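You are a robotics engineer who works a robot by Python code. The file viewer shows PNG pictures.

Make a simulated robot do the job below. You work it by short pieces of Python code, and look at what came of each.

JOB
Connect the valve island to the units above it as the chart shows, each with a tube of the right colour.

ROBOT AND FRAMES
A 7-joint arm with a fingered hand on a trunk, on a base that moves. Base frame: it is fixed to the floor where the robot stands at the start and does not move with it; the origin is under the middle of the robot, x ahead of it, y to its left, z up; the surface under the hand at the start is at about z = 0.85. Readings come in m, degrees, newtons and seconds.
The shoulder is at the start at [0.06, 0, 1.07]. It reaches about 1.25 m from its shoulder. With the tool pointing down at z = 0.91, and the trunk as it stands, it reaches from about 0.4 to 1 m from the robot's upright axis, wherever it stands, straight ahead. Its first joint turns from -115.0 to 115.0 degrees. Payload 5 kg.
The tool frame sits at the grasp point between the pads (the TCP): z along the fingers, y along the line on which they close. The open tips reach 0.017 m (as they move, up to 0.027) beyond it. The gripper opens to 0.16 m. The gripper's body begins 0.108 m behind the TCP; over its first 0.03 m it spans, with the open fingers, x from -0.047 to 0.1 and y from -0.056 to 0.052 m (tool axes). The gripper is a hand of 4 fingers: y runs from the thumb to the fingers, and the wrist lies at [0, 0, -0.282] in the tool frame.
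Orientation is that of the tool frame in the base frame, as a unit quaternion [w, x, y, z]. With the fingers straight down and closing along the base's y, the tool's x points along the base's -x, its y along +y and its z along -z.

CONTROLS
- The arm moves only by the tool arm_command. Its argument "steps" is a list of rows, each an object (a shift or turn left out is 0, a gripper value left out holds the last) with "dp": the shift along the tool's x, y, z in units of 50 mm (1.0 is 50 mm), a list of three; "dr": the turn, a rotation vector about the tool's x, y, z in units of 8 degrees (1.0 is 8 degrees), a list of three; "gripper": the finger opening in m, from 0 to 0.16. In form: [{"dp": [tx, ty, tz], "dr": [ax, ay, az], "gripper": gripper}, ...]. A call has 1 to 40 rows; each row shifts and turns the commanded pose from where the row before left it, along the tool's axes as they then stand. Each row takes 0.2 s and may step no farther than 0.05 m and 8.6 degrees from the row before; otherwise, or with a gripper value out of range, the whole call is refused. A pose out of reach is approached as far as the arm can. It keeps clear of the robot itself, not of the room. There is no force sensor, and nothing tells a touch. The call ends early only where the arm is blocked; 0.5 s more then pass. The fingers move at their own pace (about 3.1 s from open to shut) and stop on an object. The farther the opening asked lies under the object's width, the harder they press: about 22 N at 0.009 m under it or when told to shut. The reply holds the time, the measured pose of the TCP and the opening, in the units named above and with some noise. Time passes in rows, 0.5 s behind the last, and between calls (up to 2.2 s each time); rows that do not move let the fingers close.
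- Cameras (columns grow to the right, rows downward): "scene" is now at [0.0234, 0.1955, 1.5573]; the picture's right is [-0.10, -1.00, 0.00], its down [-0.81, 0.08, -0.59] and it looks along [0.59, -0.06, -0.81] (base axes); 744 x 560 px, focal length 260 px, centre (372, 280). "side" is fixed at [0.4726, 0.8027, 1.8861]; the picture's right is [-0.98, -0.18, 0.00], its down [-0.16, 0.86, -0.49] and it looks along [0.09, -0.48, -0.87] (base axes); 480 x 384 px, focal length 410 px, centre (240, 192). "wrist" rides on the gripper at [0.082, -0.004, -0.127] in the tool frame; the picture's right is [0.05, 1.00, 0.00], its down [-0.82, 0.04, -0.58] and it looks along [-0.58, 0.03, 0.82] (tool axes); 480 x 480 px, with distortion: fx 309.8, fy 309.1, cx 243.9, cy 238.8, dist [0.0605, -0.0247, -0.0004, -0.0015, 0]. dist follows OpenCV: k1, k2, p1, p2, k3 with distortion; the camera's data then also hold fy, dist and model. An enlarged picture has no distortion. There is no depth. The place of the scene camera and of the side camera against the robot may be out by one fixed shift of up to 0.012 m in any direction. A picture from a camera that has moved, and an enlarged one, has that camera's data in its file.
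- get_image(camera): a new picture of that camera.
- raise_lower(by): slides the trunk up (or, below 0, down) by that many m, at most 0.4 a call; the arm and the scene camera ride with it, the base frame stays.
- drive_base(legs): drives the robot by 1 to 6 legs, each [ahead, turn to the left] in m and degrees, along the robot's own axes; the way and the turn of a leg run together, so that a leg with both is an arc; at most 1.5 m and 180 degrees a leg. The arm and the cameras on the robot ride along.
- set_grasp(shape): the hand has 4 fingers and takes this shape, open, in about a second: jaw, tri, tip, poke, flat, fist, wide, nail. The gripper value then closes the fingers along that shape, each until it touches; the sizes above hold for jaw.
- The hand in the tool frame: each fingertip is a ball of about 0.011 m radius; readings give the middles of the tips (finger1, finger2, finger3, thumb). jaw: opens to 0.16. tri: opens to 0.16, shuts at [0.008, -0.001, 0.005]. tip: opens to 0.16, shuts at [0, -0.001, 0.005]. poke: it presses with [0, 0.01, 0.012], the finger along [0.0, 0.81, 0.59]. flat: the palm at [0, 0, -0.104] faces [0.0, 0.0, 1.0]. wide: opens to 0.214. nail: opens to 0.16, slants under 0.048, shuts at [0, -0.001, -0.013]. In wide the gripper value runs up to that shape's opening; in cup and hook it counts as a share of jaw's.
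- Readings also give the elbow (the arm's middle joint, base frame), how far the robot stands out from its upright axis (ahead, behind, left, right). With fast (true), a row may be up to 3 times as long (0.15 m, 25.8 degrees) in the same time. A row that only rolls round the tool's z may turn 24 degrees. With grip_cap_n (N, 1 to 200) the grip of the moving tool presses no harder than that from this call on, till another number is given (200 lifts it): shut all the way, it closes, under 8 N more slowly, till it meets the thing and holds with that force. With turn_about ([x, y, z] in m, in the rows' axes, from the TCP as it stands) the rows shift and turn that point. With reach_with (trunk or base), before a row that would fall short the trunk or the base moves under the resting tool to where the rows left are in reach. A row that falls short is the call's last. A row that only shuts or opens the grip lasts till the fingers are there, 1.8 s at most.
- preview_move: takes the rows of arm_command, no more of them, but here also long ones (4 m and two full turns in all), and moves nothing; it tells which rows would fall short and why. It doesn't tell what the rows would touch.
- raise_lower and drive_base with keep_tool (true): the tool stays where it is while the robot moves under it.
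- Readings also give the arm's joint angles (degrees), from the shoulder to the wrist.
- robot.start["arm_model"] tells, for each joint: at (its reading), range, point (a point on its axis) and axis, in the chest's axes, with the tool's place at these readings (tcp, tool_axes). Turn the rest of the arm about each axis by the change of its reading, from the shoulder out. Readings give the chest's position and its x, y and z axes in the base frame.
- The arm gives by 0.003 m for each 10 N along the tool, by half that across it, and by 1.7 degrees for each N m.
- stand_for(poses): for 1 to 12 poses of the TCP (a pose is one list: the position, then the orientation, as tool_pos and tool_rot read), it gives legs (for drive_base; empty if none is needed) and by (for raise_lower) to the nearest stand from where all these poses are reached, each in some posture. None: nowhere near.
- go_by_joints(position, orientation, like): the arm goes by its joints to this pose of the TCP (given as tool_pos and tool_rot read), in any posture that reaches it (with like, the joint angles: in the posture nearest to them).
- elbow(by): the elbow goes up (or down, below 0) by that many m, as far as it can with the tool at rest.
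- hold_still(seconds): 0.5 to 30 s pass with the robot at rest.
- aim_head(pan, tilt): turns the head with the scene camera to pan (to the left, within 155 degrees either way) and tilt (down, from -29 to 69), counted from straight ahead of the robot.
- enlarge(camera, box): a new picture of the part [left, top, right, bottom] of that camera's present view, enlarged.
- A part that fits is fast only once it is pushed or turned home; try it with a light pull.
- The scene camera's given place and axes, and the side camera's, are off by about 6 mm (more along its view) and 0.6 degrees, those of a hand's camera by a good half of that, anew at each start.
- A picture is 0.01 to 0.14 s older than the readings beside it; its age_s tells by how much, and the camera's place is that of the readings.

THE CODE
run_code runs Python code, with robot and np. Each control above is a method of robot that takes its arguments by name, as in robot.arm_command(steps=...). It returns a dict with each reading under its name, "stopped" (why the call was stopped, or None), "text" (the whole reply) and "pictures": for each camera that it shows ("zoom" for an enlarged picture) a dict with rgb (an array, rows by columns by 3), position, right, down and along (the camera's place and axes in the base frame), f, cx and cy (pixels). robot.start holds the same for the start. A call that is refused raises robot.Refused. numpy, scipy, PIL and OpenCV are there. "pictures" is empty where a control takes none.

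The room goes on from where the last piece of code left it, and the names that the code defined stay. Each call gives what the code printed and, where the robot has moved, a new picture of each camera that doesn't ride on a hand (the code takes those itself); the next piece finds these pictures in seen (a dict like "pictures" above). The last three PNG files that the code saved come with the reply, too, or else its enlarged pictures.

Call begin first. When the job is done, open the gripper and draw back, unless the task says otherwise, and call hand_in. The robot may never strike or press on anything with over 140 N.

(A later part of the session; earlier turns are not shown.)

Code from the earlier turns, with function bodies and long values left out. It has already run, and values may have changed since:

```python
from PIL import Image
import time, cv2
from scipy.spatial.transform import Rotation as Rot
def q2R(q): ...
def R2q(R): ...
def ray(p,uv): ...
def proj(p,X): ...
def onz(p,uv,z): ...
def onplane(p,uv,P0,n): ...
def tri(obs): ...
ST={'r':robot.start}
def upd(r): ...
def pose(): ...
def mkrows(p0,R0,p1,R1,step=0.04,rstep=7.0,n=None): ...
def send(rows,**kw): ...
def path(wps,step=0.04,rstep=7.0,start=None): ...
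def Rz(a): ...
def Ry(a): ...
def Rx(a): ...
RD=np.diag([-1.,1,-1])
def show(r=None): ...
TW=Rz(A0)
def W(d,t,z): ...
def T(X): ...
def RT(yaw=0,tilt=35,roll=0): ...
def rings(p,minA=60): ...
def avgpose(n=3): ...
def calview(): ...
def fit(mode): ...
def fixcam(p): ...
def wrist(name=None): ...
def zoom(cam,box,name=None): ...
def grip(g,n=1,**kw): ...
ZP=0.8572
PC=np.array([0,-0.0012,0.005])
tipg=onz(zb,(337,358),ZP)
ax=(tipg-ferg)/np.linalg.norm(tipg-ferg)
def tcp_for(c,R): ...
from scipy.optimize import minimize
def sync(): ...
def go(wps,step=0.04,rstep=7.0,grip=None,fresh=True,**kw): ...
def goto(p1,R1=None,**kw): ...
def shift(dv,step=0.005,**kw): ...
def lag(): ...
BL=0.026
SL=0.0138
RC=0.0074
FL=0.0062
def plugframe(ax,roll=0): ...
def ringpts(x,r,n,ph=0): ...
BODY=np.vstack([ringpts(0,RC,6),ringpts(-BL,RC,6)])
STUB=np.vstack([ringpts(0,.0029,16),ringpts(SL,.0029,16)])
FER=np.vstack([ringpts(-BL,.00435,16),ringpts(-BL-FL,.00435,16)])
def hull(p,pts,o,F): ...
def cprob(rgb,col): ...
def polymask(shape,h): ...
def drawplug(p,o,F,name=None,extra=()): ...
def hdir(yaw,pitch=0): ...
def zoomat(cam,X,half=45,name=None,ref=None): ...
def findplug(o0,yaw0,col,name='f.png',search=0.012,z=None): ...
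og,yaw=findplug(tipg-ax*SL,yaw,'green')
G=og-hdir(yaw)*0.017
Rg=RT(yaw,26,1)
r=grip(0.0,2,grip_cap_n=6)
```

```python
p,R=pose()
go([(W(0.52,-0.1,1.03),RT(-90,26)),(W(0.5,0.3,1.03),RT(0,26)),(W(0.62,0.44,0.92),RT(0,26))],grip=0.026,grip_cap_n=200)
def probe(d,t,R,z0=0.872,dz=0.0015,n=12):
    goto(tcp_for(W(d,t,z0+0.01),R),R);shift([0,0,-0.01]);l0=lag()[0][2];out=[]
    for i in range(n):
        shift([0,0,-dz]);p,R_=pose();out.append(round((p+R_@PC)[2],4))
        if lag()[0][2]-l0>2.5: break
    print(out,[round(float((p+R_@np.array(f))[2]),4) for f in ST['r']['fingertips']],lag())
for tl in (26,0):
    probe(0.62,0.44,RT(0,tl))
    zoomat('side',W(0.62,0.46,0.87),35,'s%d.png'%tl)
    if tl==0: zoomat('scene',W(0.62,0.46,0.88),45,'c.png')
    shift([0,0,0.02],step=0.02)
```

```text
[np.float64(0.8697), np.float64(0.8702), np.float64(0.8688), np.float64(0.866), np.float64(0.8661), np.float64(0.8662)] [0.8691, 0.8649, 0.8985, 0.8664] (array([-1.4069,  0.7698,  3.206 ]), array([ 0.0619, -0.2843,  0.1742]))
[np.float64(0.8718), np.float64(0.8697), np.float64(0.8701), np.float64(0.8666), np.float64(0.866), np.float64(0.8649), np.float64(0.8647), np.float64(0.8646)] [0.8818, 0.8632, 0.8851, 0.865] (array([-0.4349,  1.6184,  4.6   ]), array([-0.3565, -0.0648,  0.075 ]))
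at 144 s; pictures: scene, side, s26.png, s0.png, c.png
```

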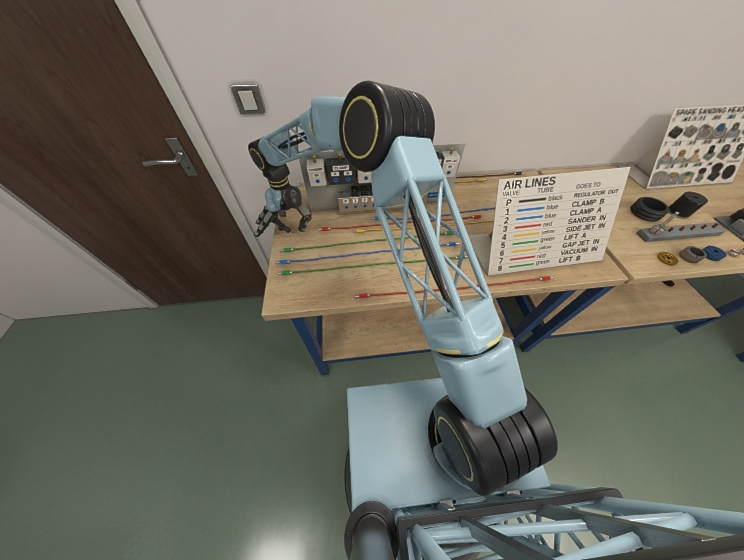

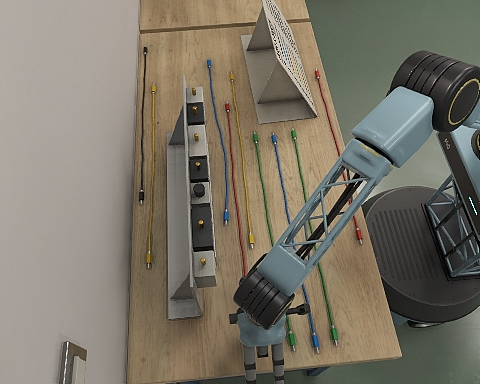

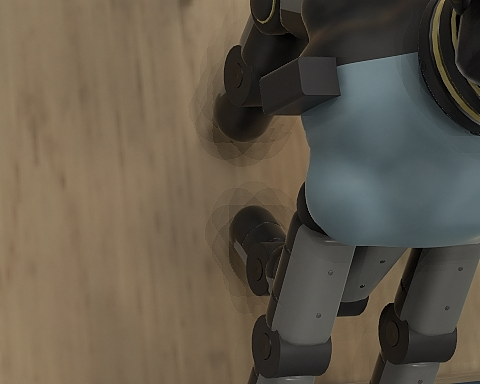

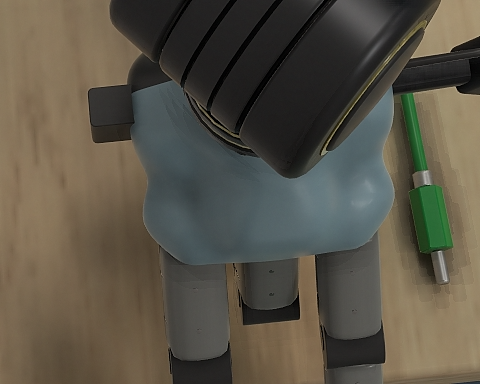

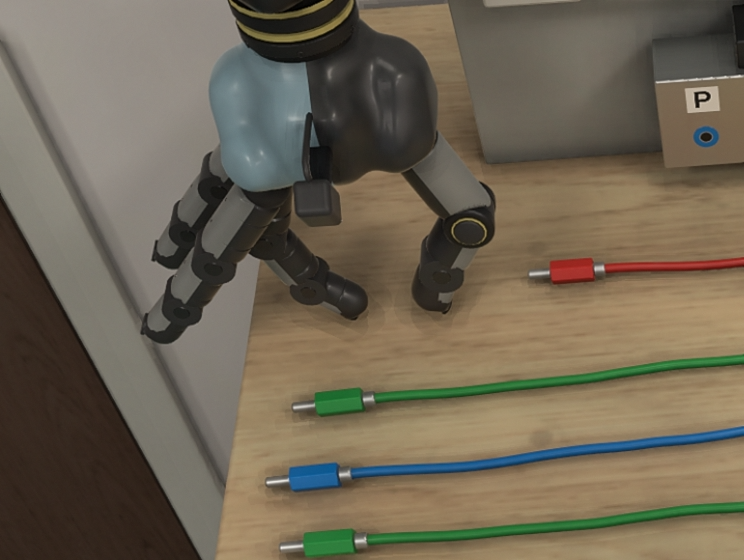

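```python
go([(W(0.55,0.40,1.02),RT(0,0)),(W(0.38,0.30,1.15),RT(0,-30))]);show()
sc=robot.get_image(camera='scene')['pictures']['scene']
p,R=pose();print(T(sc['position']),R.T@(sc['position']-p))
ims=[]
for sh in ['tip','nail']:
    upd(robot.set_grasp(shape=sh))
    for g in (0.013,0.009,0.005,0.002,0.0):
        r=grip(g,2);print(sh,g,r['opening'],r['fingertips'])
        if g==0.013: zoomat('scene',p+R@np.array([0,0.025,-0.04]),48,sh+'.png',ref=sc)
```

```text
clock 146.2; tool_pos [0.2806, 0.3936, 1.1493]; tool_rot [-0.254, -0.136, 0.957, -0.031]; opening 0.0261; joint angles [3.6, 24.0, 35.6, 90.5, 2.1, 94.9, -58.0]; elbow [0.1213, 0.0904, 1.5147]; chest position [-0.159, 0.0015, 1.07]; 
[-0.1286  0.2404  1.5571] [ 0.6434 -0.057  -0.1037]
tip 0.013 0.0128 [[0.0304, 0.1242, -0.0151], [-0.0002, 0.0157, 0.0065], [-0.03, 0.1233, -0.0132], [-0.0001, -0.019, 0.0042]]
tip 0.009 0.0085 [[0.0302, 0.1206, -0.0117], [-0.001, 0.0109, 0.0036], [-0.0303, 0.1215, -0.0114], [-0.0004, -0.0138, 0.0032]]
tip 0.005 0.0054 [[0.0298, 0.1226, -0.0138], [-0.0004, 0.0095, 0.0044], [-0.0296, 0.1232, -0.0131], [0.0004, -0.0127, 0.0031]]
tip 0.002 0.0002 [[0.0302, 0.1133, -0.0054], [0.0003, 0.0068, 0.0063], [-0.0298, 0.111, -0.0033], [-0.0007, -0.0099, 0.0038]]
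tip 0.0 0.0002 [[0.0298, 0.1033, 0.0029], [0.0003, 0.0068, 0.0063], [-0.0303, 0.0958, 0.0042], [-0.0007, -0.0099, 0.0038]]
nail 0.013 0.0128 [[0.0302, 0.1226, -0.0129], [0.0006, 0.0172, -0.0125], [-0.0292, 0.1239, -0.0147], [-0.0009, -0.0192, -0.0142]]
nail 0.009 0.0088 [[0.0295, 0.1173, -0.0083], [0.0, 0.0154, -0.0116], [-0.0303, 0.1233, -0.0126], [0.0005, -0.0169, -0.0144]]
nail 0.005 0.0047 [[0.0301, 0.124, -0.0142], [0.0002, 0.0113, -0.0117], [-0.0292, 0.1223, -0.0124], [-0.0007, -0.0147, -0.0141]]
nail 0.002 0.0002 [[0.0298, 0.1161, -0.0073], [0.001, 0.0068, -0.0118], [-0.0303, 0.1135, -0.006], [-0.0005, -0.0101, -0.0158]]
nail 0.0 0.0002 [[0.0302, 0.0943, 0.004], [0.001, 0.0068, -0.0118], [-0.0301, 0.1081, -0.0002], [-0.0005, -0.0101, -0.0158]]
at 171 s; pictures: scene, side, tip.png, nail.png
```

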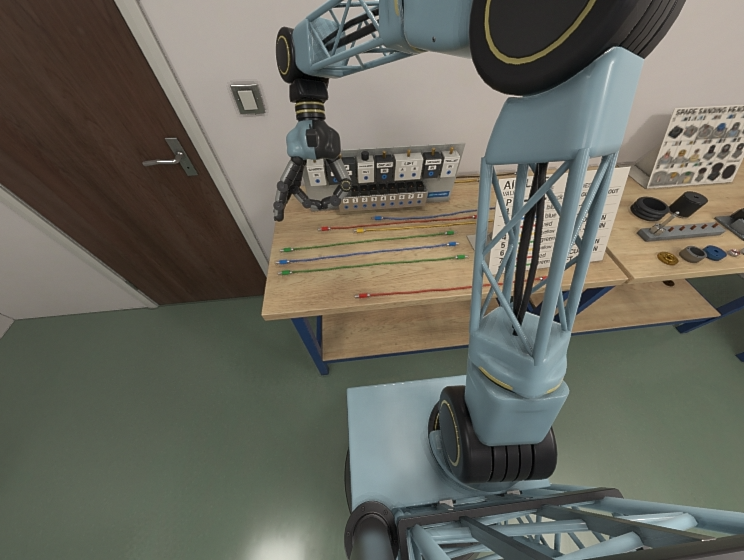

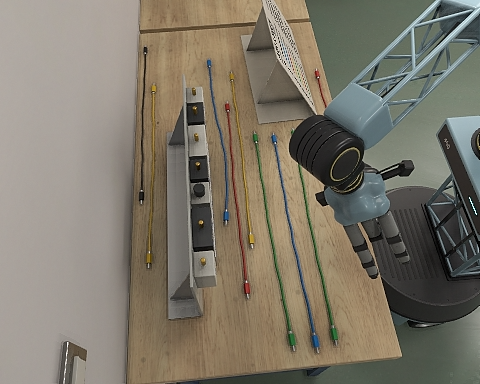

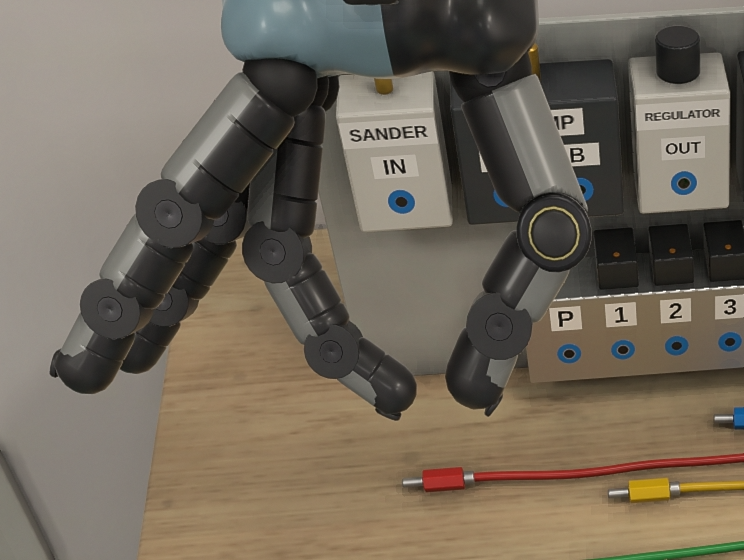

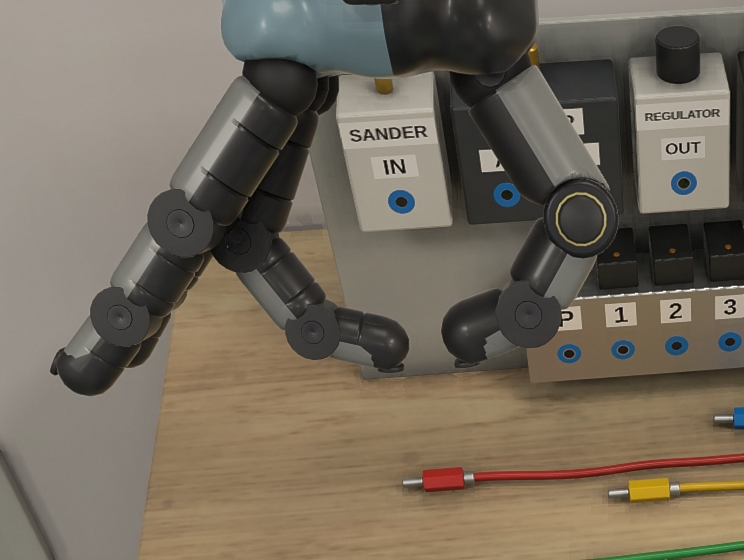

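```python
upd(robot.set_grasp(shape='tip'))
def ortho(p,dr=(0.2,0.98),tr=(-0.65,0.62),z=ZP,res=0.0012,grid=0.05,mask=False):
    ts=np.arange(tr[1],tr[0],-res);ds=np.arange(dr[1],dr[0],-res)
    Tt,Dd=np.meshgrid(ts,ds);X=np.stack([Dd,Tt,np.full_like(Dd,z)],-1).reshape(-1,3)@TW.T
    uv=(proj(p,X)-0.5).reshape(Dd.shape+(2,)).astype(np.float32)
    c=(X-p['position']);front=((c@p['along'])/np.linalg.norm(c,axis=1)>0.45).reshape(Dd.shape)
    uv[~front]=-10
    im=cv2.remap(p['rgb'],uv[...,0],uv[...,1],cv2.INTER_LINEAR)
    if grid:
        ov=im.copy()
        for t in np.arange(np.ceil(tr[0]/grid)*grid,tr[1],grid):
            u=int(round((tr[1]-t)/res));cv2.line(ov,(u,0),(u,im.shape[0]),(255,255,255),1)
        for d in np.arange(np.ceil(dr[0]/grid)*grid,dr[1],grid):
            v=int(round((dr[1]-d)/res));cv2.line(ov,(0,v),(im.shape[1],v),(255,255,255),1)
        im=cv2.addWeighted(im,0.75,ov,0.25,0)
        for t in np.arange(np.ceil(tr[0]/grid/2)*grid*2,tr[1],grid*2): cv2.putText(im,'%.2f'%t,(int((tr[1]-t)/res)-14,12),0,0.38,(0,255,255),1)
        for d in np.arange(np.ceil(dr[0]/grid/2)*grid*2,dr[1],grid*2): cv2.putText(im,'%.2f'%d,(0,int((dr[1]-d)/res)+4),0,0.38,(0,255,255),1)
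    return im
def save(im,name): Image.fromarray(im).save(name)
goto(W(0.52,0.33,1.15),RT(0,-25),grip=0.16);wm1=wrist();save(ortho(wm1,(0.22,0.95),(0.0,0.62),res=0.001),'m1.png')
goto(W(0.56,0.0,1.17),RT(0,-25));wm2=wrist();save(ortho(wm2,(0.22,0.95),(-0.31,0.31),res=0.001),'m2.png')
goto(W(0.62,0.0,1.22),RT(0,-15))
goto(W(0.66,-0.33,1.2),RT(0,-5));show();wm3=wrist();save(ortho(wm3,(0.42,1.0),(-0.68,-0.05),res=0.001),'m3.png')
```

```text
clock 178.8; tool_pos [0.7277, -0.1312, 1.2022]; tool_rot [-0.043, -0.141, 0.989, -0.008]; opening 0.1599; joint angles [27.9, 53.6, 13.0, 23.1, -13.0, 108.3, -113.7]; elbow [0.3187, -0.062, 1.3328]; chest position [-0.16, 0.0013, 1.0713];
at 179 s; pictures: scene, side, m1.png, m2.png, m3.png
```

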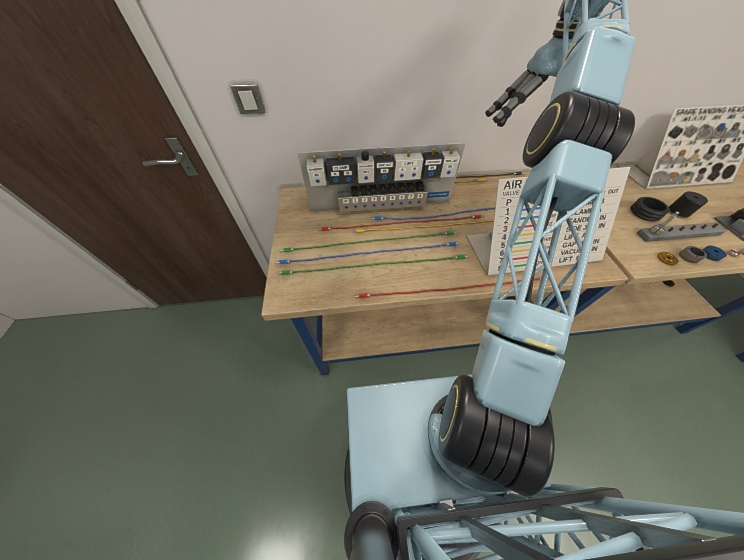

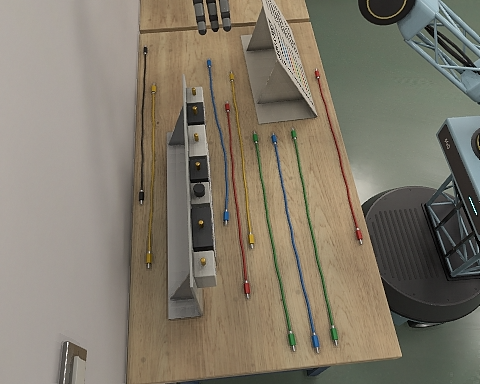

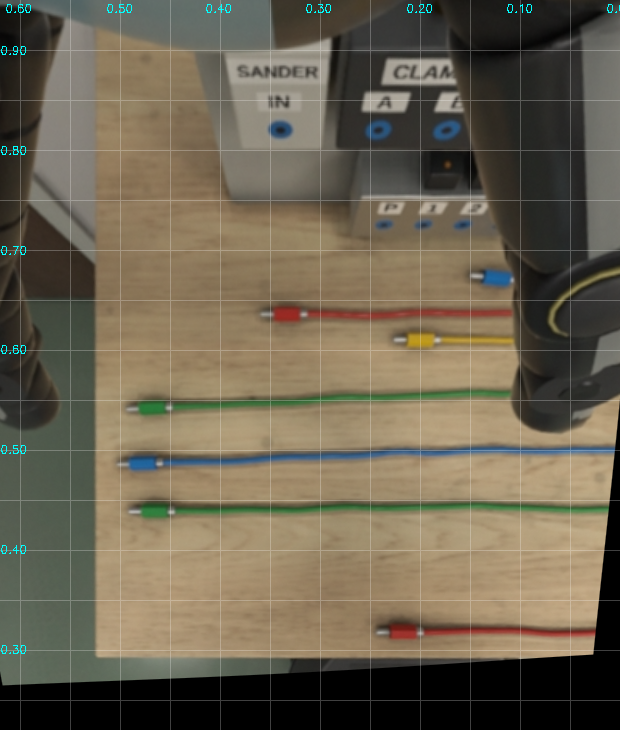

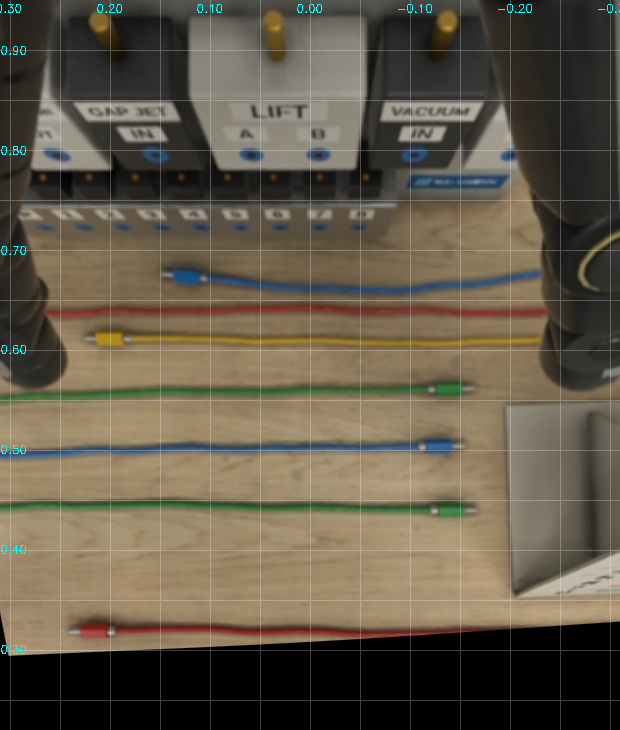

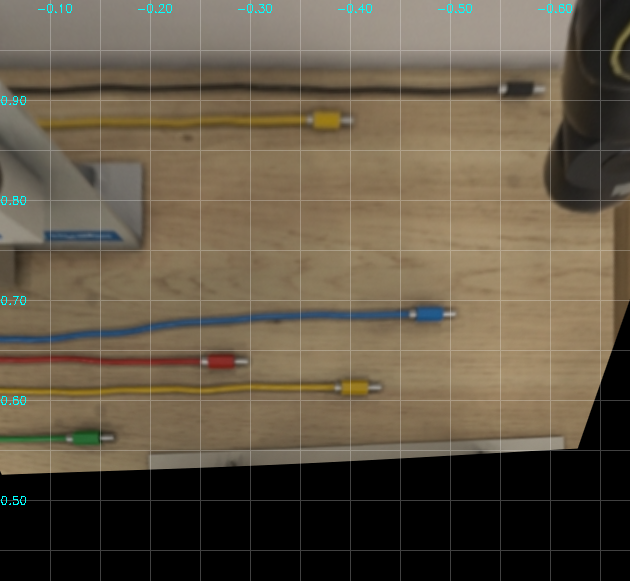

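```python
go([(W(0.58,0.0,1.22),RT(0,0)),(W(0.40,0.22,1.10),RT(45,0)),(W(0.318,0.22,0.92),RT(90,0))],grip=0.04);show()
upd(robot.set_grasp(shape='nail'));r=grip(0.026,2);print(r['opening'],r['fingertips'])
o,yaw=findplug(W(0.318,0.229,ZP),90,'red')
wn=wrist('w.png')
```

```text
clock 184.4; tool_pos [0.2419, 0.299, 0.9199]; tool_rot [0.001, 0.801, -0.599, 0.001]; opening 0.0409; joint angles [9.2, 13.7, 36.0, 132.9, -13.4, 36.8, -143.8]; elbow [0.0463, 0.0559, 1.5457]; chest position [-0.1599, 0.0014, 1.0713]; 
0.0263 [[0.0299, 0.1243, -0.0139], [0.0004, 0.0236, -0.0123], [-0.0295, 0.1233, -0.0133], [0.0, -0.0262, -0.0141]]
plug red [0.3188 0.2278 0.8572] yaw 89.9 score 0.9
at 189 s; pictures: scene, side, f.png, w.png
```

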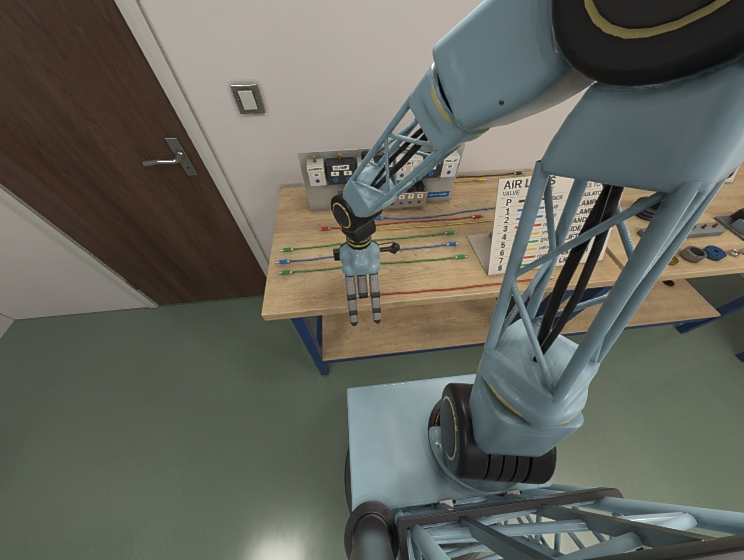

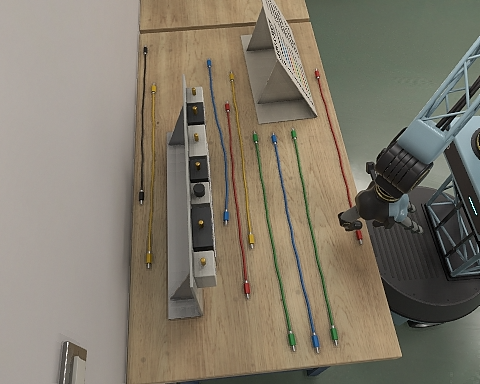

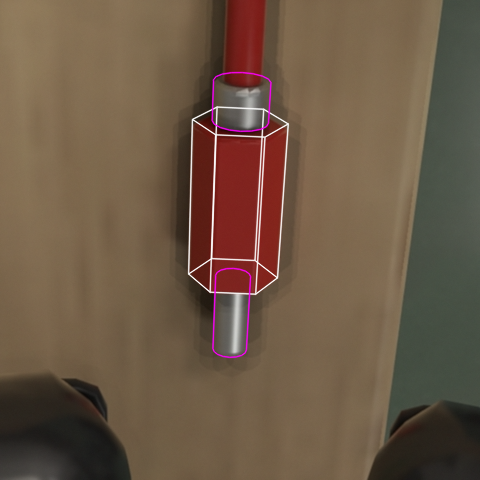

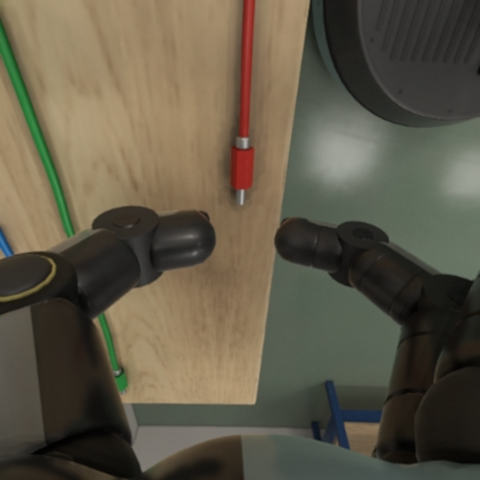

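```python
def touchdown(dz=0.0012,n=8,thr=1.6):
    l0=lag()[0][2];zs=[]
    for i in range(n):
        shift([0,0,-dz]);zs.append(round(float(pose()[0][2]),4))
        if lag()[0][2]-l0>thr: break
    print('touch',zs,lag()[0].round(1))
Rn=RT(yaw,0,0);c=o-hdir(yaw)*0.013;c[2]=0.856
goto(c+[0,0,0.015]-Rn@np.array([0,-0.0012,0]),Rn);goto(c-Rn@np.array([0,-0.0012,0]),Rn,step=0.008)
touchdown()
zoom('wrist',[184,170,304,290],'z1.png')
r=grip(0.0,2,grip_cap_n=5);print(r['opening'],r['fingertips'],lag())
zoom('wrist',[184,170,304,290],'z2.png')
shift([0,0,0.032],step=0.008);print(ST['r']['opening'],ST['r']['fingertips'],lag())
zoom('wrist',[184,170,304,290],'z3.png')
```

```text
touch [0.8539, 0.8525, 0.8518, 0.852, 0.8511, 0.8491, 0.8487, 0.8489] [ 1.1 -0.2  2.5]
0.0136 [[0.0304, 0.1227, -0.0131], [0.0001, 0.0144, -0.0118], [-0.0299, 0.1225, -0.0119], [-0.0004, -0.0201, -0.0143]] (array([ 1.495 , -0.0778,  2.4   ]), array([ 0.5728, -0.0003, -0.3341]))
0.0059 [[0.0297, 0.1005, 0.0018], [-0.0002, 0.012, -0.0118], [-0.0293, 0.1092, -0.0026], [0.0006, -0.0182, -0.0147]] (array([-0.2369, -0.3021, -0.6   ]), array([ 0.5044,  0.0915, -0.2426]))
at 197 s; pictures: scene, side, z1.png, z2.png, z3.png
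```

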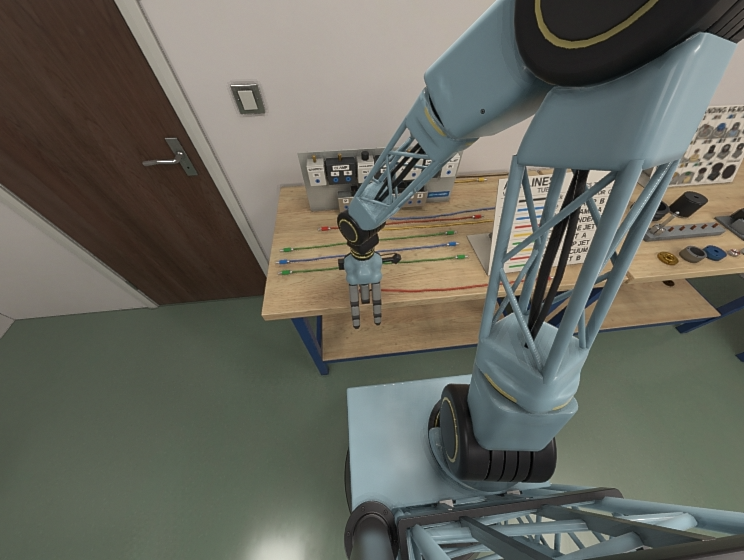

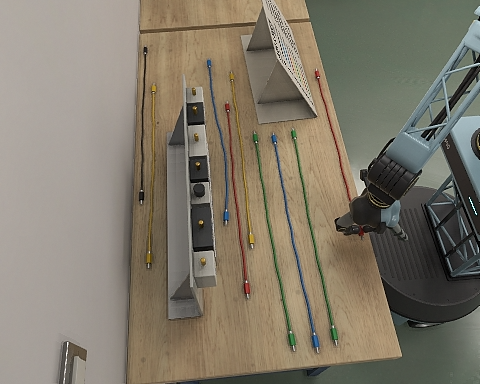

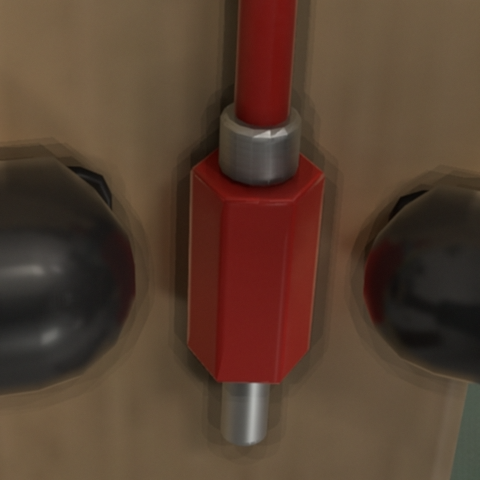

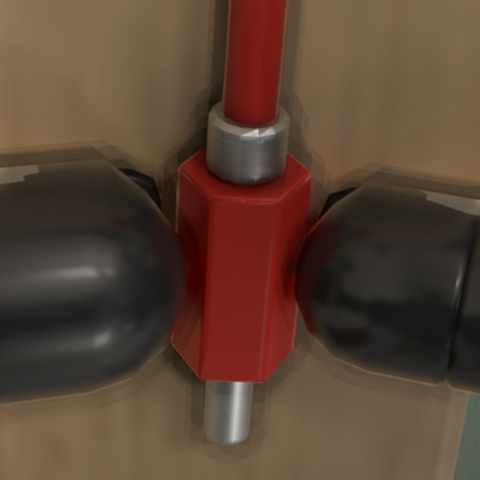

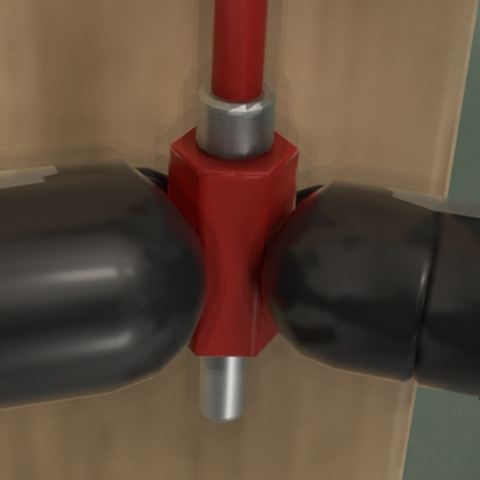

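```python
go([(W(0.34,0.27,0.89),RT(90,0)),(W(0.365,0.46,0.885),RT(90,0)),(W(0.365,0.50,0.885),RT(90,0))],step=0.02);show()
wn=wrist('w.png');save(ortho(wn,(0.27,0.47),(0.40,0.60),z=0.85,res=0.0004,grid=0.01),'m1.png')
```

```text
clock 201.1; tool_pos [0.211, 0.581, 0.8835]; tool_rot [-0.001, 0.8, -0.6, 0.003]; opening 0.006; joint angles [-21.8, 35.4, 31.1, 105.1, -24.9, 46.3, -114.8]; elbow [0.1387, 0.2305, 1.4546]; chest position [-0.16, 0.0018, 1.0716];
at 201 s; pictures: scene, side, w.png, m1.png
```

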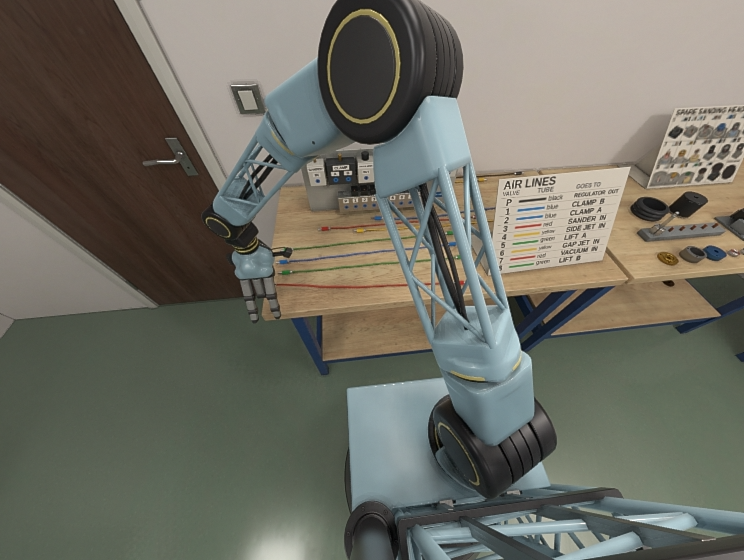

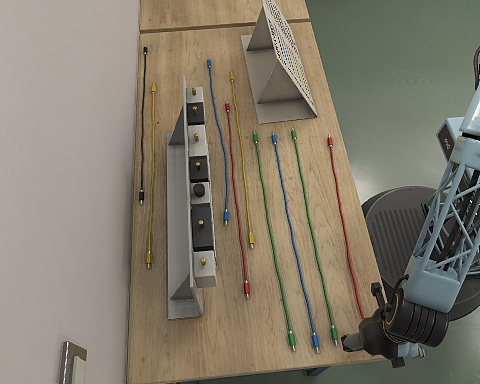

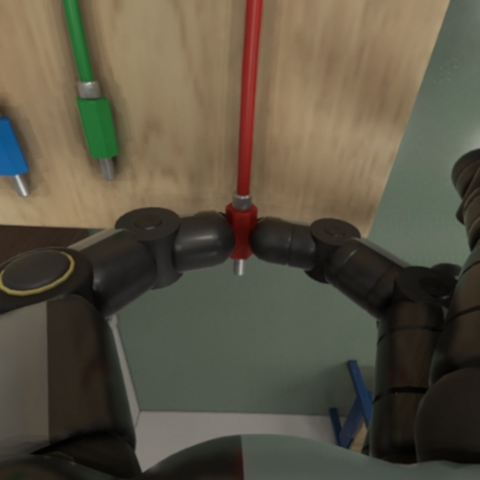

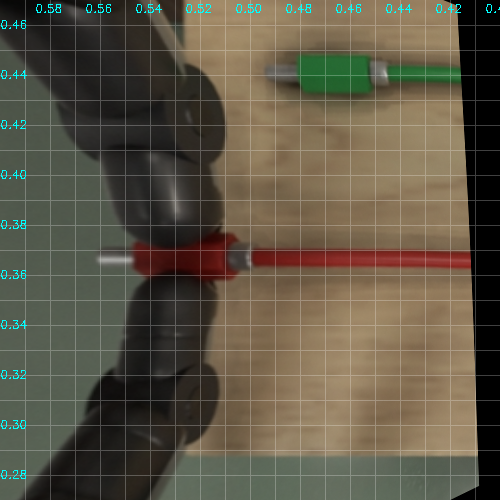

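```python
print(ST['r']['fingertips'])
go([(W(0.365,0.547,0.86),RT(90,0)),(W(0.365,0.548,0.849),RT(90,0))],step=0.01);print(lag(),ST['r']['fingertips'])
r=grip(0.03,2,grip_cap_n=200)
zoom('wrist',[184,150,304,270],'z1.png')
goto(W(0.365,0.548,0.90),RT(90,0),step=0.015)
goto(W(0.40,0.56,0.93),RT(60,0))
w1=zoomat('wrist',W(0.365,0.54,0.852),60,'z2.png')
goto(W(0.40,0.56,0.95),RT(0,15))
w2=zoomat('wrist',W(0.365,0.53,0.852),80,'z3.png')
```

```text
[[0.0309, 0.1002, 0.0019], [-0.0006, 0.0109, -0.0121], [-0.0293, 0.1092, -0.0026], [0.0006, -0.0182, -0.0147]]
(array([ 0.4863,  0.8531, -0.9   ]), array([-0.2063,  0.275 ,  0.0102])) [[0.0309, 0.1002, 0.0019], [-0.0006, 0.0109, -0.0121], [-0.0293, 0.1092, -0.0026], [0.0006, -0.0182, -0.0147]]
at 211 s; pictures: scene, side, z1.png, z2.png, z3.png
```

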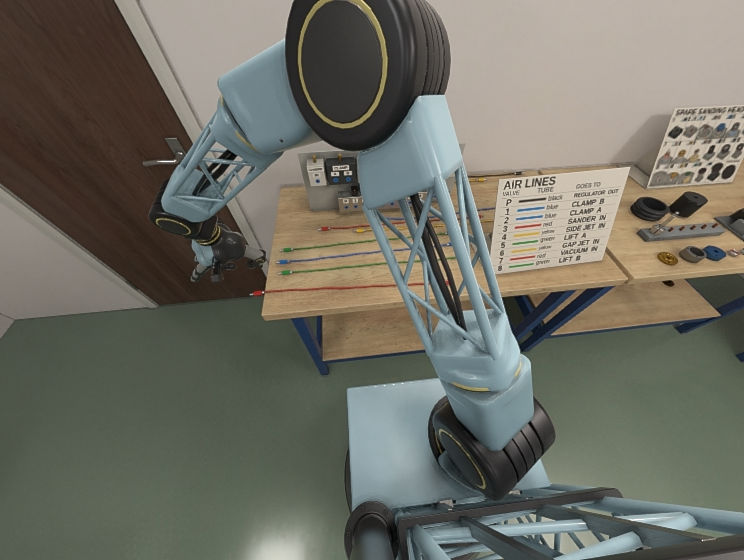

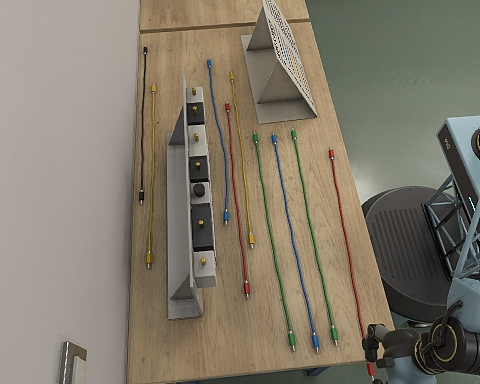

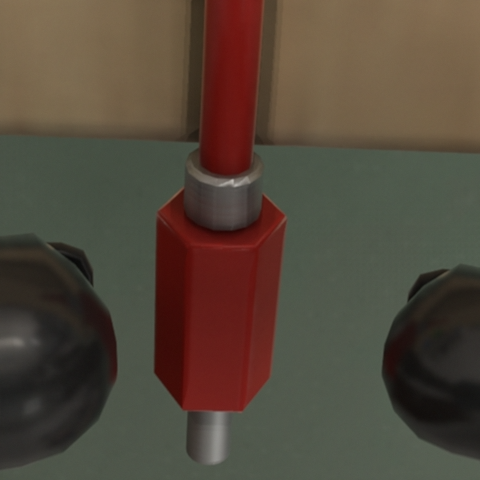

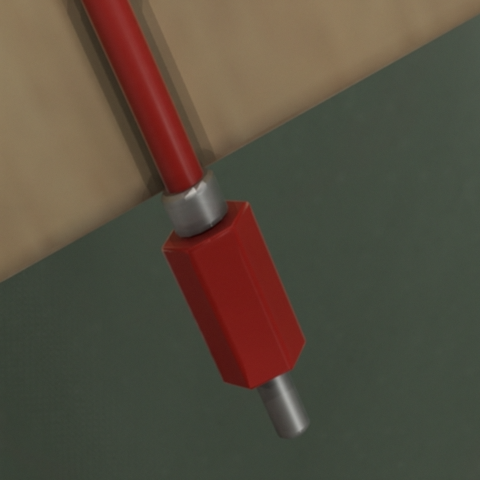

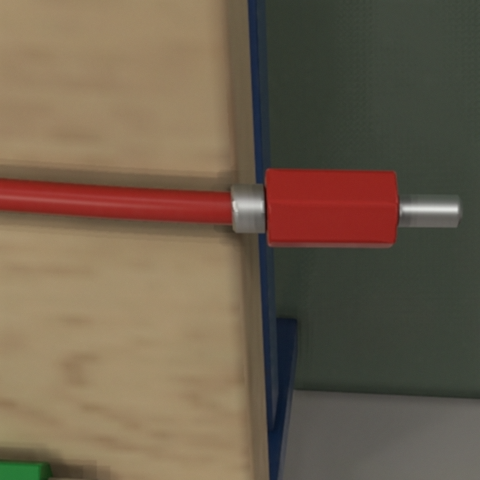

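```python
from scipy.ndimage import map_coordinates
HN=np.array([[0,np.cos(a),np.sin(a)] for a in np.radians(30+60*np.arange(6))]);AP=RC*np.cos(np.radians(30))
RS=0.0029;RF=0.00435
def plug_samples(c,sph=(),step=0.001):
    # c: camera place in the plug frame
    P=[];Tn=[];Wt=[]
    def seg(a,b,w):
        n=max(2,int(np.linalg.norm(b-a)/step))
        for s in (np.arange(n)+0.5)/n: P.append(a+(b-a)*s);Tn.append((b-a)/np.linalg.norm(b-a));Wt.append(w)
    fv=[HN[i]@c>AP for i in range(6)];fr=c[0]>0;re=c[0]<-BL
    for i in range(6):
        j=(i+1)%6
        if fv[i] or fr: seg(BODY[i],BODY[j],1.5 if fv[i]!=fr else 0.7)
        if fv[i] or re: seg(BODY[6+i],BODY[6+j],1 if fv[i]!=re else 1)
        if fv[i] or fv[i-1]: seg(BODY[i],BODY[6+i],(1 if fv[i]!=fv[i-1] else 0.5)*max(0.35,np.hypot(c[1],c[2])/np.linalg.norm(c)))
    a0=np.arctan2(c[2],c[1]);rho=np.hypot(c[1],c[2])
    for x0,x1,r in ((0,SL,RS),(-BL-FL,-BL,RF)):
        da=np.arccos(min(1,r/rho))
        for a in (a0-da,a0+da): seg(np.array([x0,r*np.cos(a),r*np.sin(a)]),np.array([x1,r*np.cos(a),r*np.sin(a)]),max(0.35,rho/np.linalg.norm(c)))
        for x in (x0,x1):
            for a in a0+np.linspace(-1.3,1.3,9):
                P.append(np.array([x,r*np.cos(a),r*np.sin(a)]));Tn.append(np.array([0,-np.sin(a),np.cos(a)]));Wt.append(0.4 if x==x0 and r==RF else 0.8)
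    P=np.array(P);Tn=np.array(Tn);Wt=np.array(Wt)
    D=c-P;D/=np.linalg.norm(D,axis=1)[:,None];s=np.arange(0.0012,0.07,0.0006)
    Q=P[:,None,:]+D[:,None,:]*s[None,:,None];x=Q[...,0];rr=np.hypot(Q[...,1],Q[...,2])
    hid=((x<-2e-4)&(x>-BL+2e-4)&((Q@HN.T).max(-1)<AP-2e-4))|((x>0)&(x<SL-2e-4)&(rr<RS-3e-4))|((x<-BL)&(x>-BL-FL+2e-4)&(rr<RF-3e-4))|((x<-BL-FL)&(x>-BL-0.035)&(rr<0.0034))
    for cc,r in sph: hid|=np.linalg.norm(Q-cc,axis=-1)<r
    k=~hid.any(1);return P[k],Tn[k],Wt[k]
def fingerspheres(p):
    if 'tp' not in p or 'tips' not in p: return []
    f=np.array(p['tips']);out=[]
    for s in np.arange(0,0.03,0.005):
        out.append((p['tp']+p['tR']@(f[1]+s*np.array([0,0.82,-0.57])),0.0113));out.append((p['tp']+p['tR']@(f[3]+s*np.array([0,-0.42,-0.9])),0.0125))
    return out
_fix=fixcam
def fixcam(p):
    p=_fix(p);p['tips']=ST['r'].get('fingertips');return p
def gradimgs(p,sig):
    im=np.sqrt(p['rgb'].astype(np.float32)+4);im=cv2.GaussianBlur(im,(0,0),sig)
    gx=cv2.Sobel(im,cv2.CV_32F,1,0,ksize=3)/8*sig;gy=cv2.Sobel(im,cv2.CV_32F,0,1,ksize=3)/8*sig
    # colour-contrast weighted structure tensor
    gx=np.concatenate([gx*0.6,(gx-gx.mean(-1,keepdims=True))*1.5],-1);gy=np.concatenate([gy*0.6,(gy-gy.mean(-1,keepdims=True))*1.5],-1)
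    return np.stack([(gx*gx).sum(-1),(gx*gy).sum(-1),(gy*gy).sum(-1)],-1)
def fitplug(views,o,F,sig=(0.003,0.002,0.003,15,6,5),seed=0,names=None,pw=0.004,extra=(),quiet=False):
    # sig: x,y,z in m, roll,pitch,yaw in degrees (plug frame)
    rng=np.random.default_rng(seed);sg=np.array(sig,float);sg[3:]=np.radians(sg[3:]);mu=np.zeros(6);C=np.eye(6)
    def mk(x): x=x*sg;return o+F@x[:3],F@Rot.from_rotvec(x[3:]).as_matrix()
    for lev,mm in enumerate((0.0007,0.0004,0.0002,0.00012)):
        oc,Fc=mk(mu);data=[]
        for p in views:
            dist=np.linalg.norm(p['position']-oc);s=max(1.0,mm*p['f']/dist)
            P,Tn,Wt=plug_samples(Fc.T@(p['position']-oc),[(Fc.T@(c-oc),r) for c,r in fingerspheres(p)])
            t=proj(p,oc+(P+Tn*1e-4)@Fc.T)-proj(p,oc+P@Fc.T);t/=np.linalg.norm(t,axis=1)[:,None]+1e-12
            data.append((p,gradimgs(p,s),P,np.stack([t[:,1]**2,-2*t[:,0]*t[:,1],t[:,0]**2],1),Wt))
        def score(Xs):
            x=Xs*sg;Fs=F@Rot.from_rotvec(x[:,3:]).as_matrix();os_=o+x[:,:3]@F.T;tot=0;wt=0
            for p,G_,P,N,Wt in data:
                uv=proj(p,(os_[:,None,:]+np.einsum('nij,pj->npi',Fs,P)).reshape(-1,3)).reshape(len(x),-1,2)-0.5
                g=cv2.remap(G_,uv[...,0].astype(np.float32),uv[...,1].astype(np.float32),cv2.INTER_LINEAR)
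                m=np.sqrt(np.maximum((g*N[None]).sum(-1),0));tot=tot+((m/(m+0.8))*Wt).sum(1);wt+=Wt.sum()
            return tot/wt-pw*(Xs**2).sum(1)
        for it in range(7):
            Xs=rng.multivariate_normal(mu,C,2500 if lev==0 and it<3 else 700);Xs[0]=mu;sc=score(Xs);e=Xs[np.argsort(-sc)[:40]]
            dm=e.mean(0)-mu;mu=e.mean(0);C=0.7*(np.cov(e.T)+0.3*np.outer(dm,dm))+0.3*C+1e-6*np.eye(6)
        C=C*3+np.eye(6)*0.002
    oc,Fc=mk(mu)
    if names:
        ims=[drawplug(p,oc,Fc,None,extra) for p in views];save(np.hstack([cv2.resize(i,(int(i.shape[1]*480/i.shape[0]),480)) for i in ims]),names)
    if not quiet: print('fit',T(oc),ypr(Fc),'score %.3f'%sc.max())
    return oc,Fc
def ypr(F):
    a=T(F[:,0]);F0=plugframe(F[:,0]);M=F0.T@F
    return np.round([np.degrees(np.arctan2(a[1],a[0])),np.degrees(np.arcsin(a[2])),np.degrees(np.arctan2(M[2,1],M[1,1]))],1)
t0=time.time()
o,F=fitplug([w1,w2],W(0.365,0.560,0.851),plugframe(hdir(90,-4)),names='f.png');print(time.time()-t0)
for s in (1,2): fitplug([w1,w2],W(0.365,0.560,0.851),plugframe(hdir(90,-4)),seed=s)
```

```text
fit [0.3696 0.5603 0.8514] [89.2 -8.6  5.4] score 0.385
3.094904661178589
fit [0.3696 0.5603 0.8514] [89.2 -8.5  5.5] score 0.385
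fit [0.3696 0.5603 0.8514] [89.2 -8.5  5.5] score 0.385
at 211 s; pictures: f.png
```

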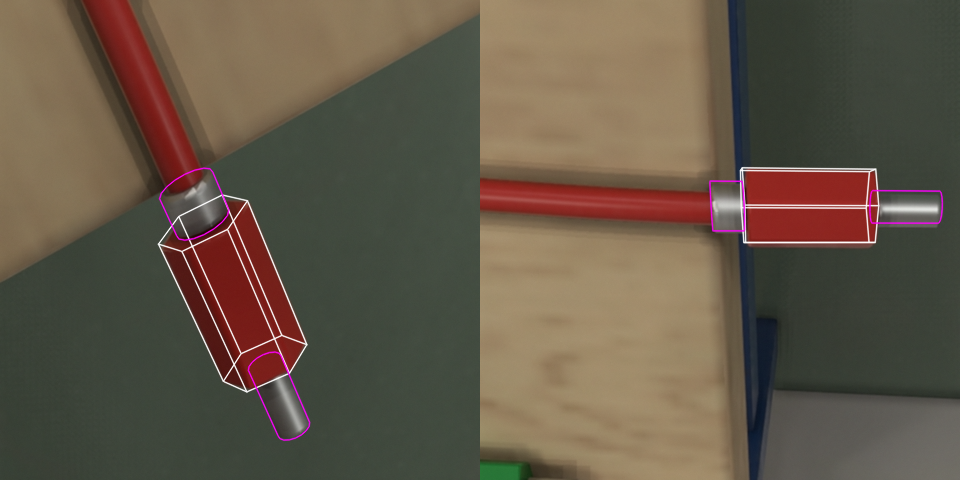

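```python
goto(W(0.37,0.56,0.94),RT(60,25))
upd(robot.set_grasp(shape='tip'));grip(0.028,2)
def handfor(F,rel,roll):
    return plugframe(F[:,0])@Rx(roll)@Ry(-rel)@RD
Rg=handfor(F,48,0);G=o-F[:,0]*0.018
goto(tcp_for(G+W(0,0.005,0.025),Rg),Rg);show()
w3=zoomat('wrist',G,50)
o,F=fitplug([w1,w2,w3],o,F,names='f.png')
G=o-F[:,0]*0.018
goto(tcp_for(G,Rg),Rg,step=0.008);print(lag())
w4=zoom('wrist',[194,160,294,260],'z1.png')
r=grip(0.0,2,grip_cap_n=12);print(r['opening'],r['fingertips'],lag())
w5=zoom('wrist',[194,160,294,260],'z2.png')
```

```text
clock 219.0; tool_pos [0.1981, 0.6243, 0.8827]; tool_rot [-0.205, 0.748, -0.571, -0.269]; opening 0.0287; joint angles [13.4, 52.2, 64.5, 119.6, -59.5, 13.7, -94.3]; elbow [0.3002, 0.0743, 1.361]; chest position [-0.1608, -0.0001, 1.0706]; 
fit [0.3697 0.5602 0.851 ] [88.8 -9.5  5.2] score 0.347
(array([ 1.4052,  0.4511, -0.2126]), array([ 0.0965,  0.0282, -0.1429]))
0.0109 [[0.0297, 0.1123, -0.0052], [-0.0005, 0.0151, 0.0057], [-0.0293, 0.1133, -0.0043], [0.0004, -0.0167, 0.0037]] (array([ 1.8172,  0.4352, -0.4126]), array([-0.0774,  0.0819, -0.2213]))
at 222 s; pictures: scene, side, f.png, z1.png, z2.png
```

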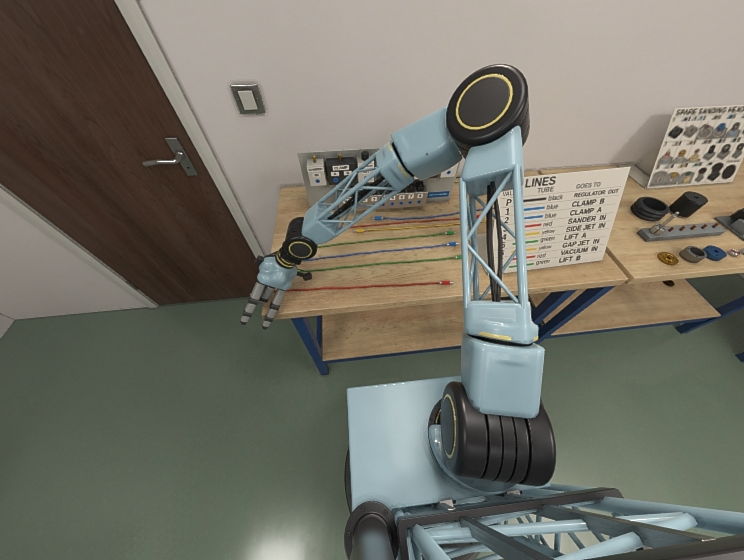

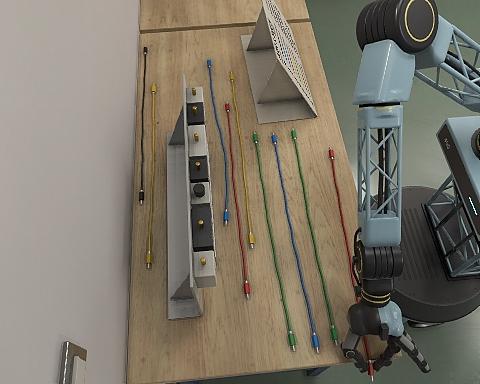

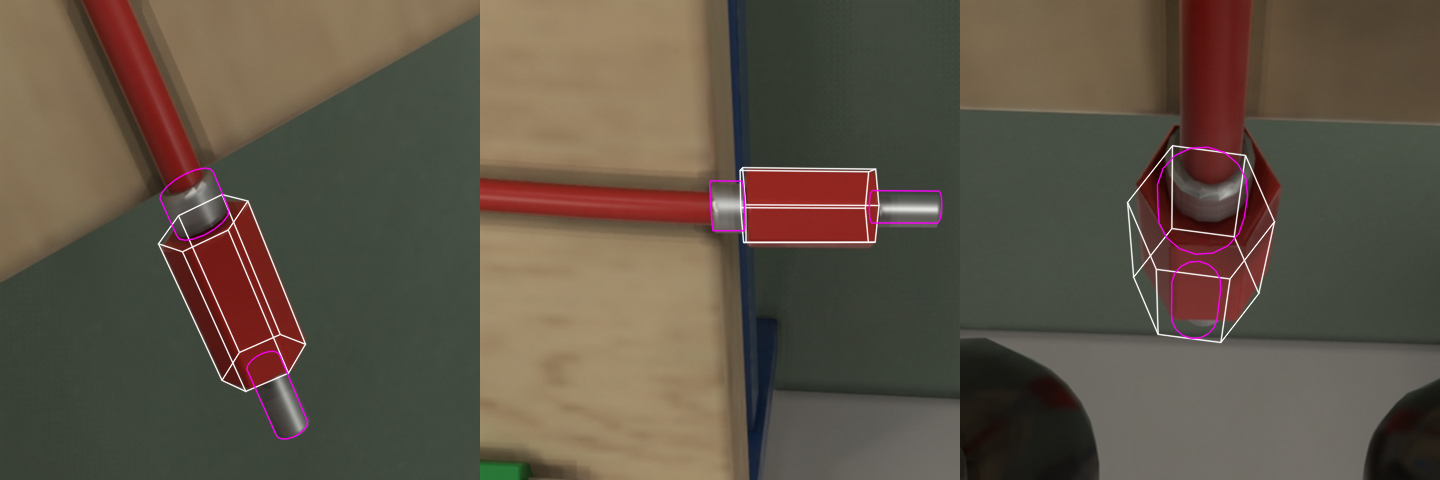

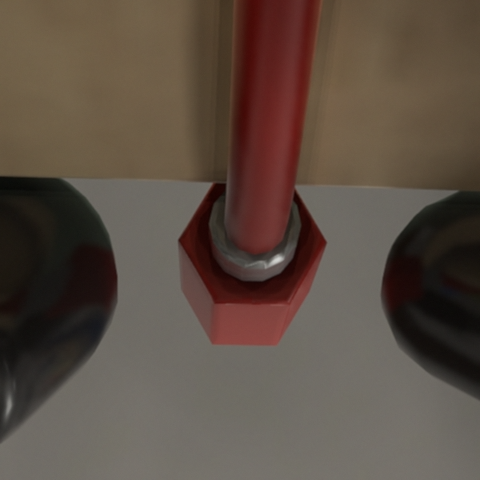

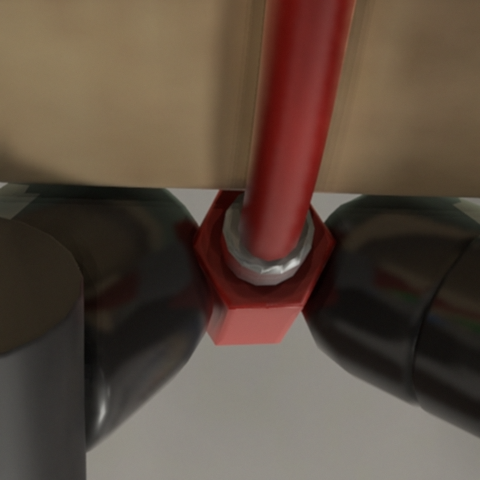

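```python
def intool(o,F):
    p,R=pose();return R.T@(o-p),R.T@F
def inworld(ot,Ft):
    p,R=pose();return p+R@ot,R@Ft
def rep(ot,Ft):
    a=Ft[:,0];c=Ft.T@(PC-ot)
    print('in hand: rel tilt %.1f side %.1f pinch at'%(np.degrees(np.arctan2(a[2],-a[0])),np.degrees(np.arcsin(a[1]))),(c*1000).round(1),'tip',((ot+a*SL)*1000).round(1))
def inhand(ot,Ft,name='f.png',sig=(0.002,0.001,0.002,20,5,3),extra=(),**kw):
    z=zoom('wrist',[199,165,289,255]);o,F=inworld(ot,Ft)
    o,F=fitplug([z],o,F,sig=sig,names=name,extra=extra,**kw);ot,Ft=intool(o,F);rep(ot,Ft);return ot,Ft
Ft=RD.T@Ry(48);ot=PC+Ft[:,0]*0.018-Ft[:,2]*0.002
ot,Ft=inhand(ot,Ft,'f1.png')
p,R=pose()
goto(p+[0,0,0.03],R,step=0.01)
r=grip(0.004,3,grip_cap_n=200);print(r['opening'],r['fingertips'])
ot,Ft=inhand(ot,Ft,'f2.png')
goto(W(0.45,0.42,0.99),RT(45,48),step=0.025);print(ST['r']['opening'],ST['r']['fingertips'])
ot,Ft=inhand(ot,Ft,'f3.png')
```

```text
fit [0.3706 0.5611 0.8475] [86.8 -8.2 -4.6] score 0.496
in hand: rel tilt 47.6 side -2.1 pinch at [-18.8  -1.9   3.2] tip [-19.5  -0.8  31.4]
0.0103 [[0.0295, 0.0941, 0.0039], [-0.0005, 0.0151, 0.0057], [-0.0299, 0.0949, 0.0044], [0.0003, -0.0164, 0.0036]]
fit [0.3709 0.5609 0.8781] [86.9 -6.8 -5.4] score 0.527
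in hand: rel tilt 46.3 side -2.1 pinch at [-19.2  -2.2   3.5] tip [-20.2  -0.6  31.5]
0.0103 [[0.0295, 0.0941, 0.0039], [-0.0005, 0.0151, 0.0057], [-0.0299, 0.0949, 0.0044], [0.0003, -0.0164, 0.0036]]
fit [0.4677 0.4375 0.9828] [42.8  2.5 -5.5] score 0.508
in hand: rel tilt 45.4 side -2.2 pinch at [-19.3  -2.2   3.9] tip [-20.4  -0.7  31.5]
at 226 s; pictures: scene, side, f1.png, f2.png, f3.png
```

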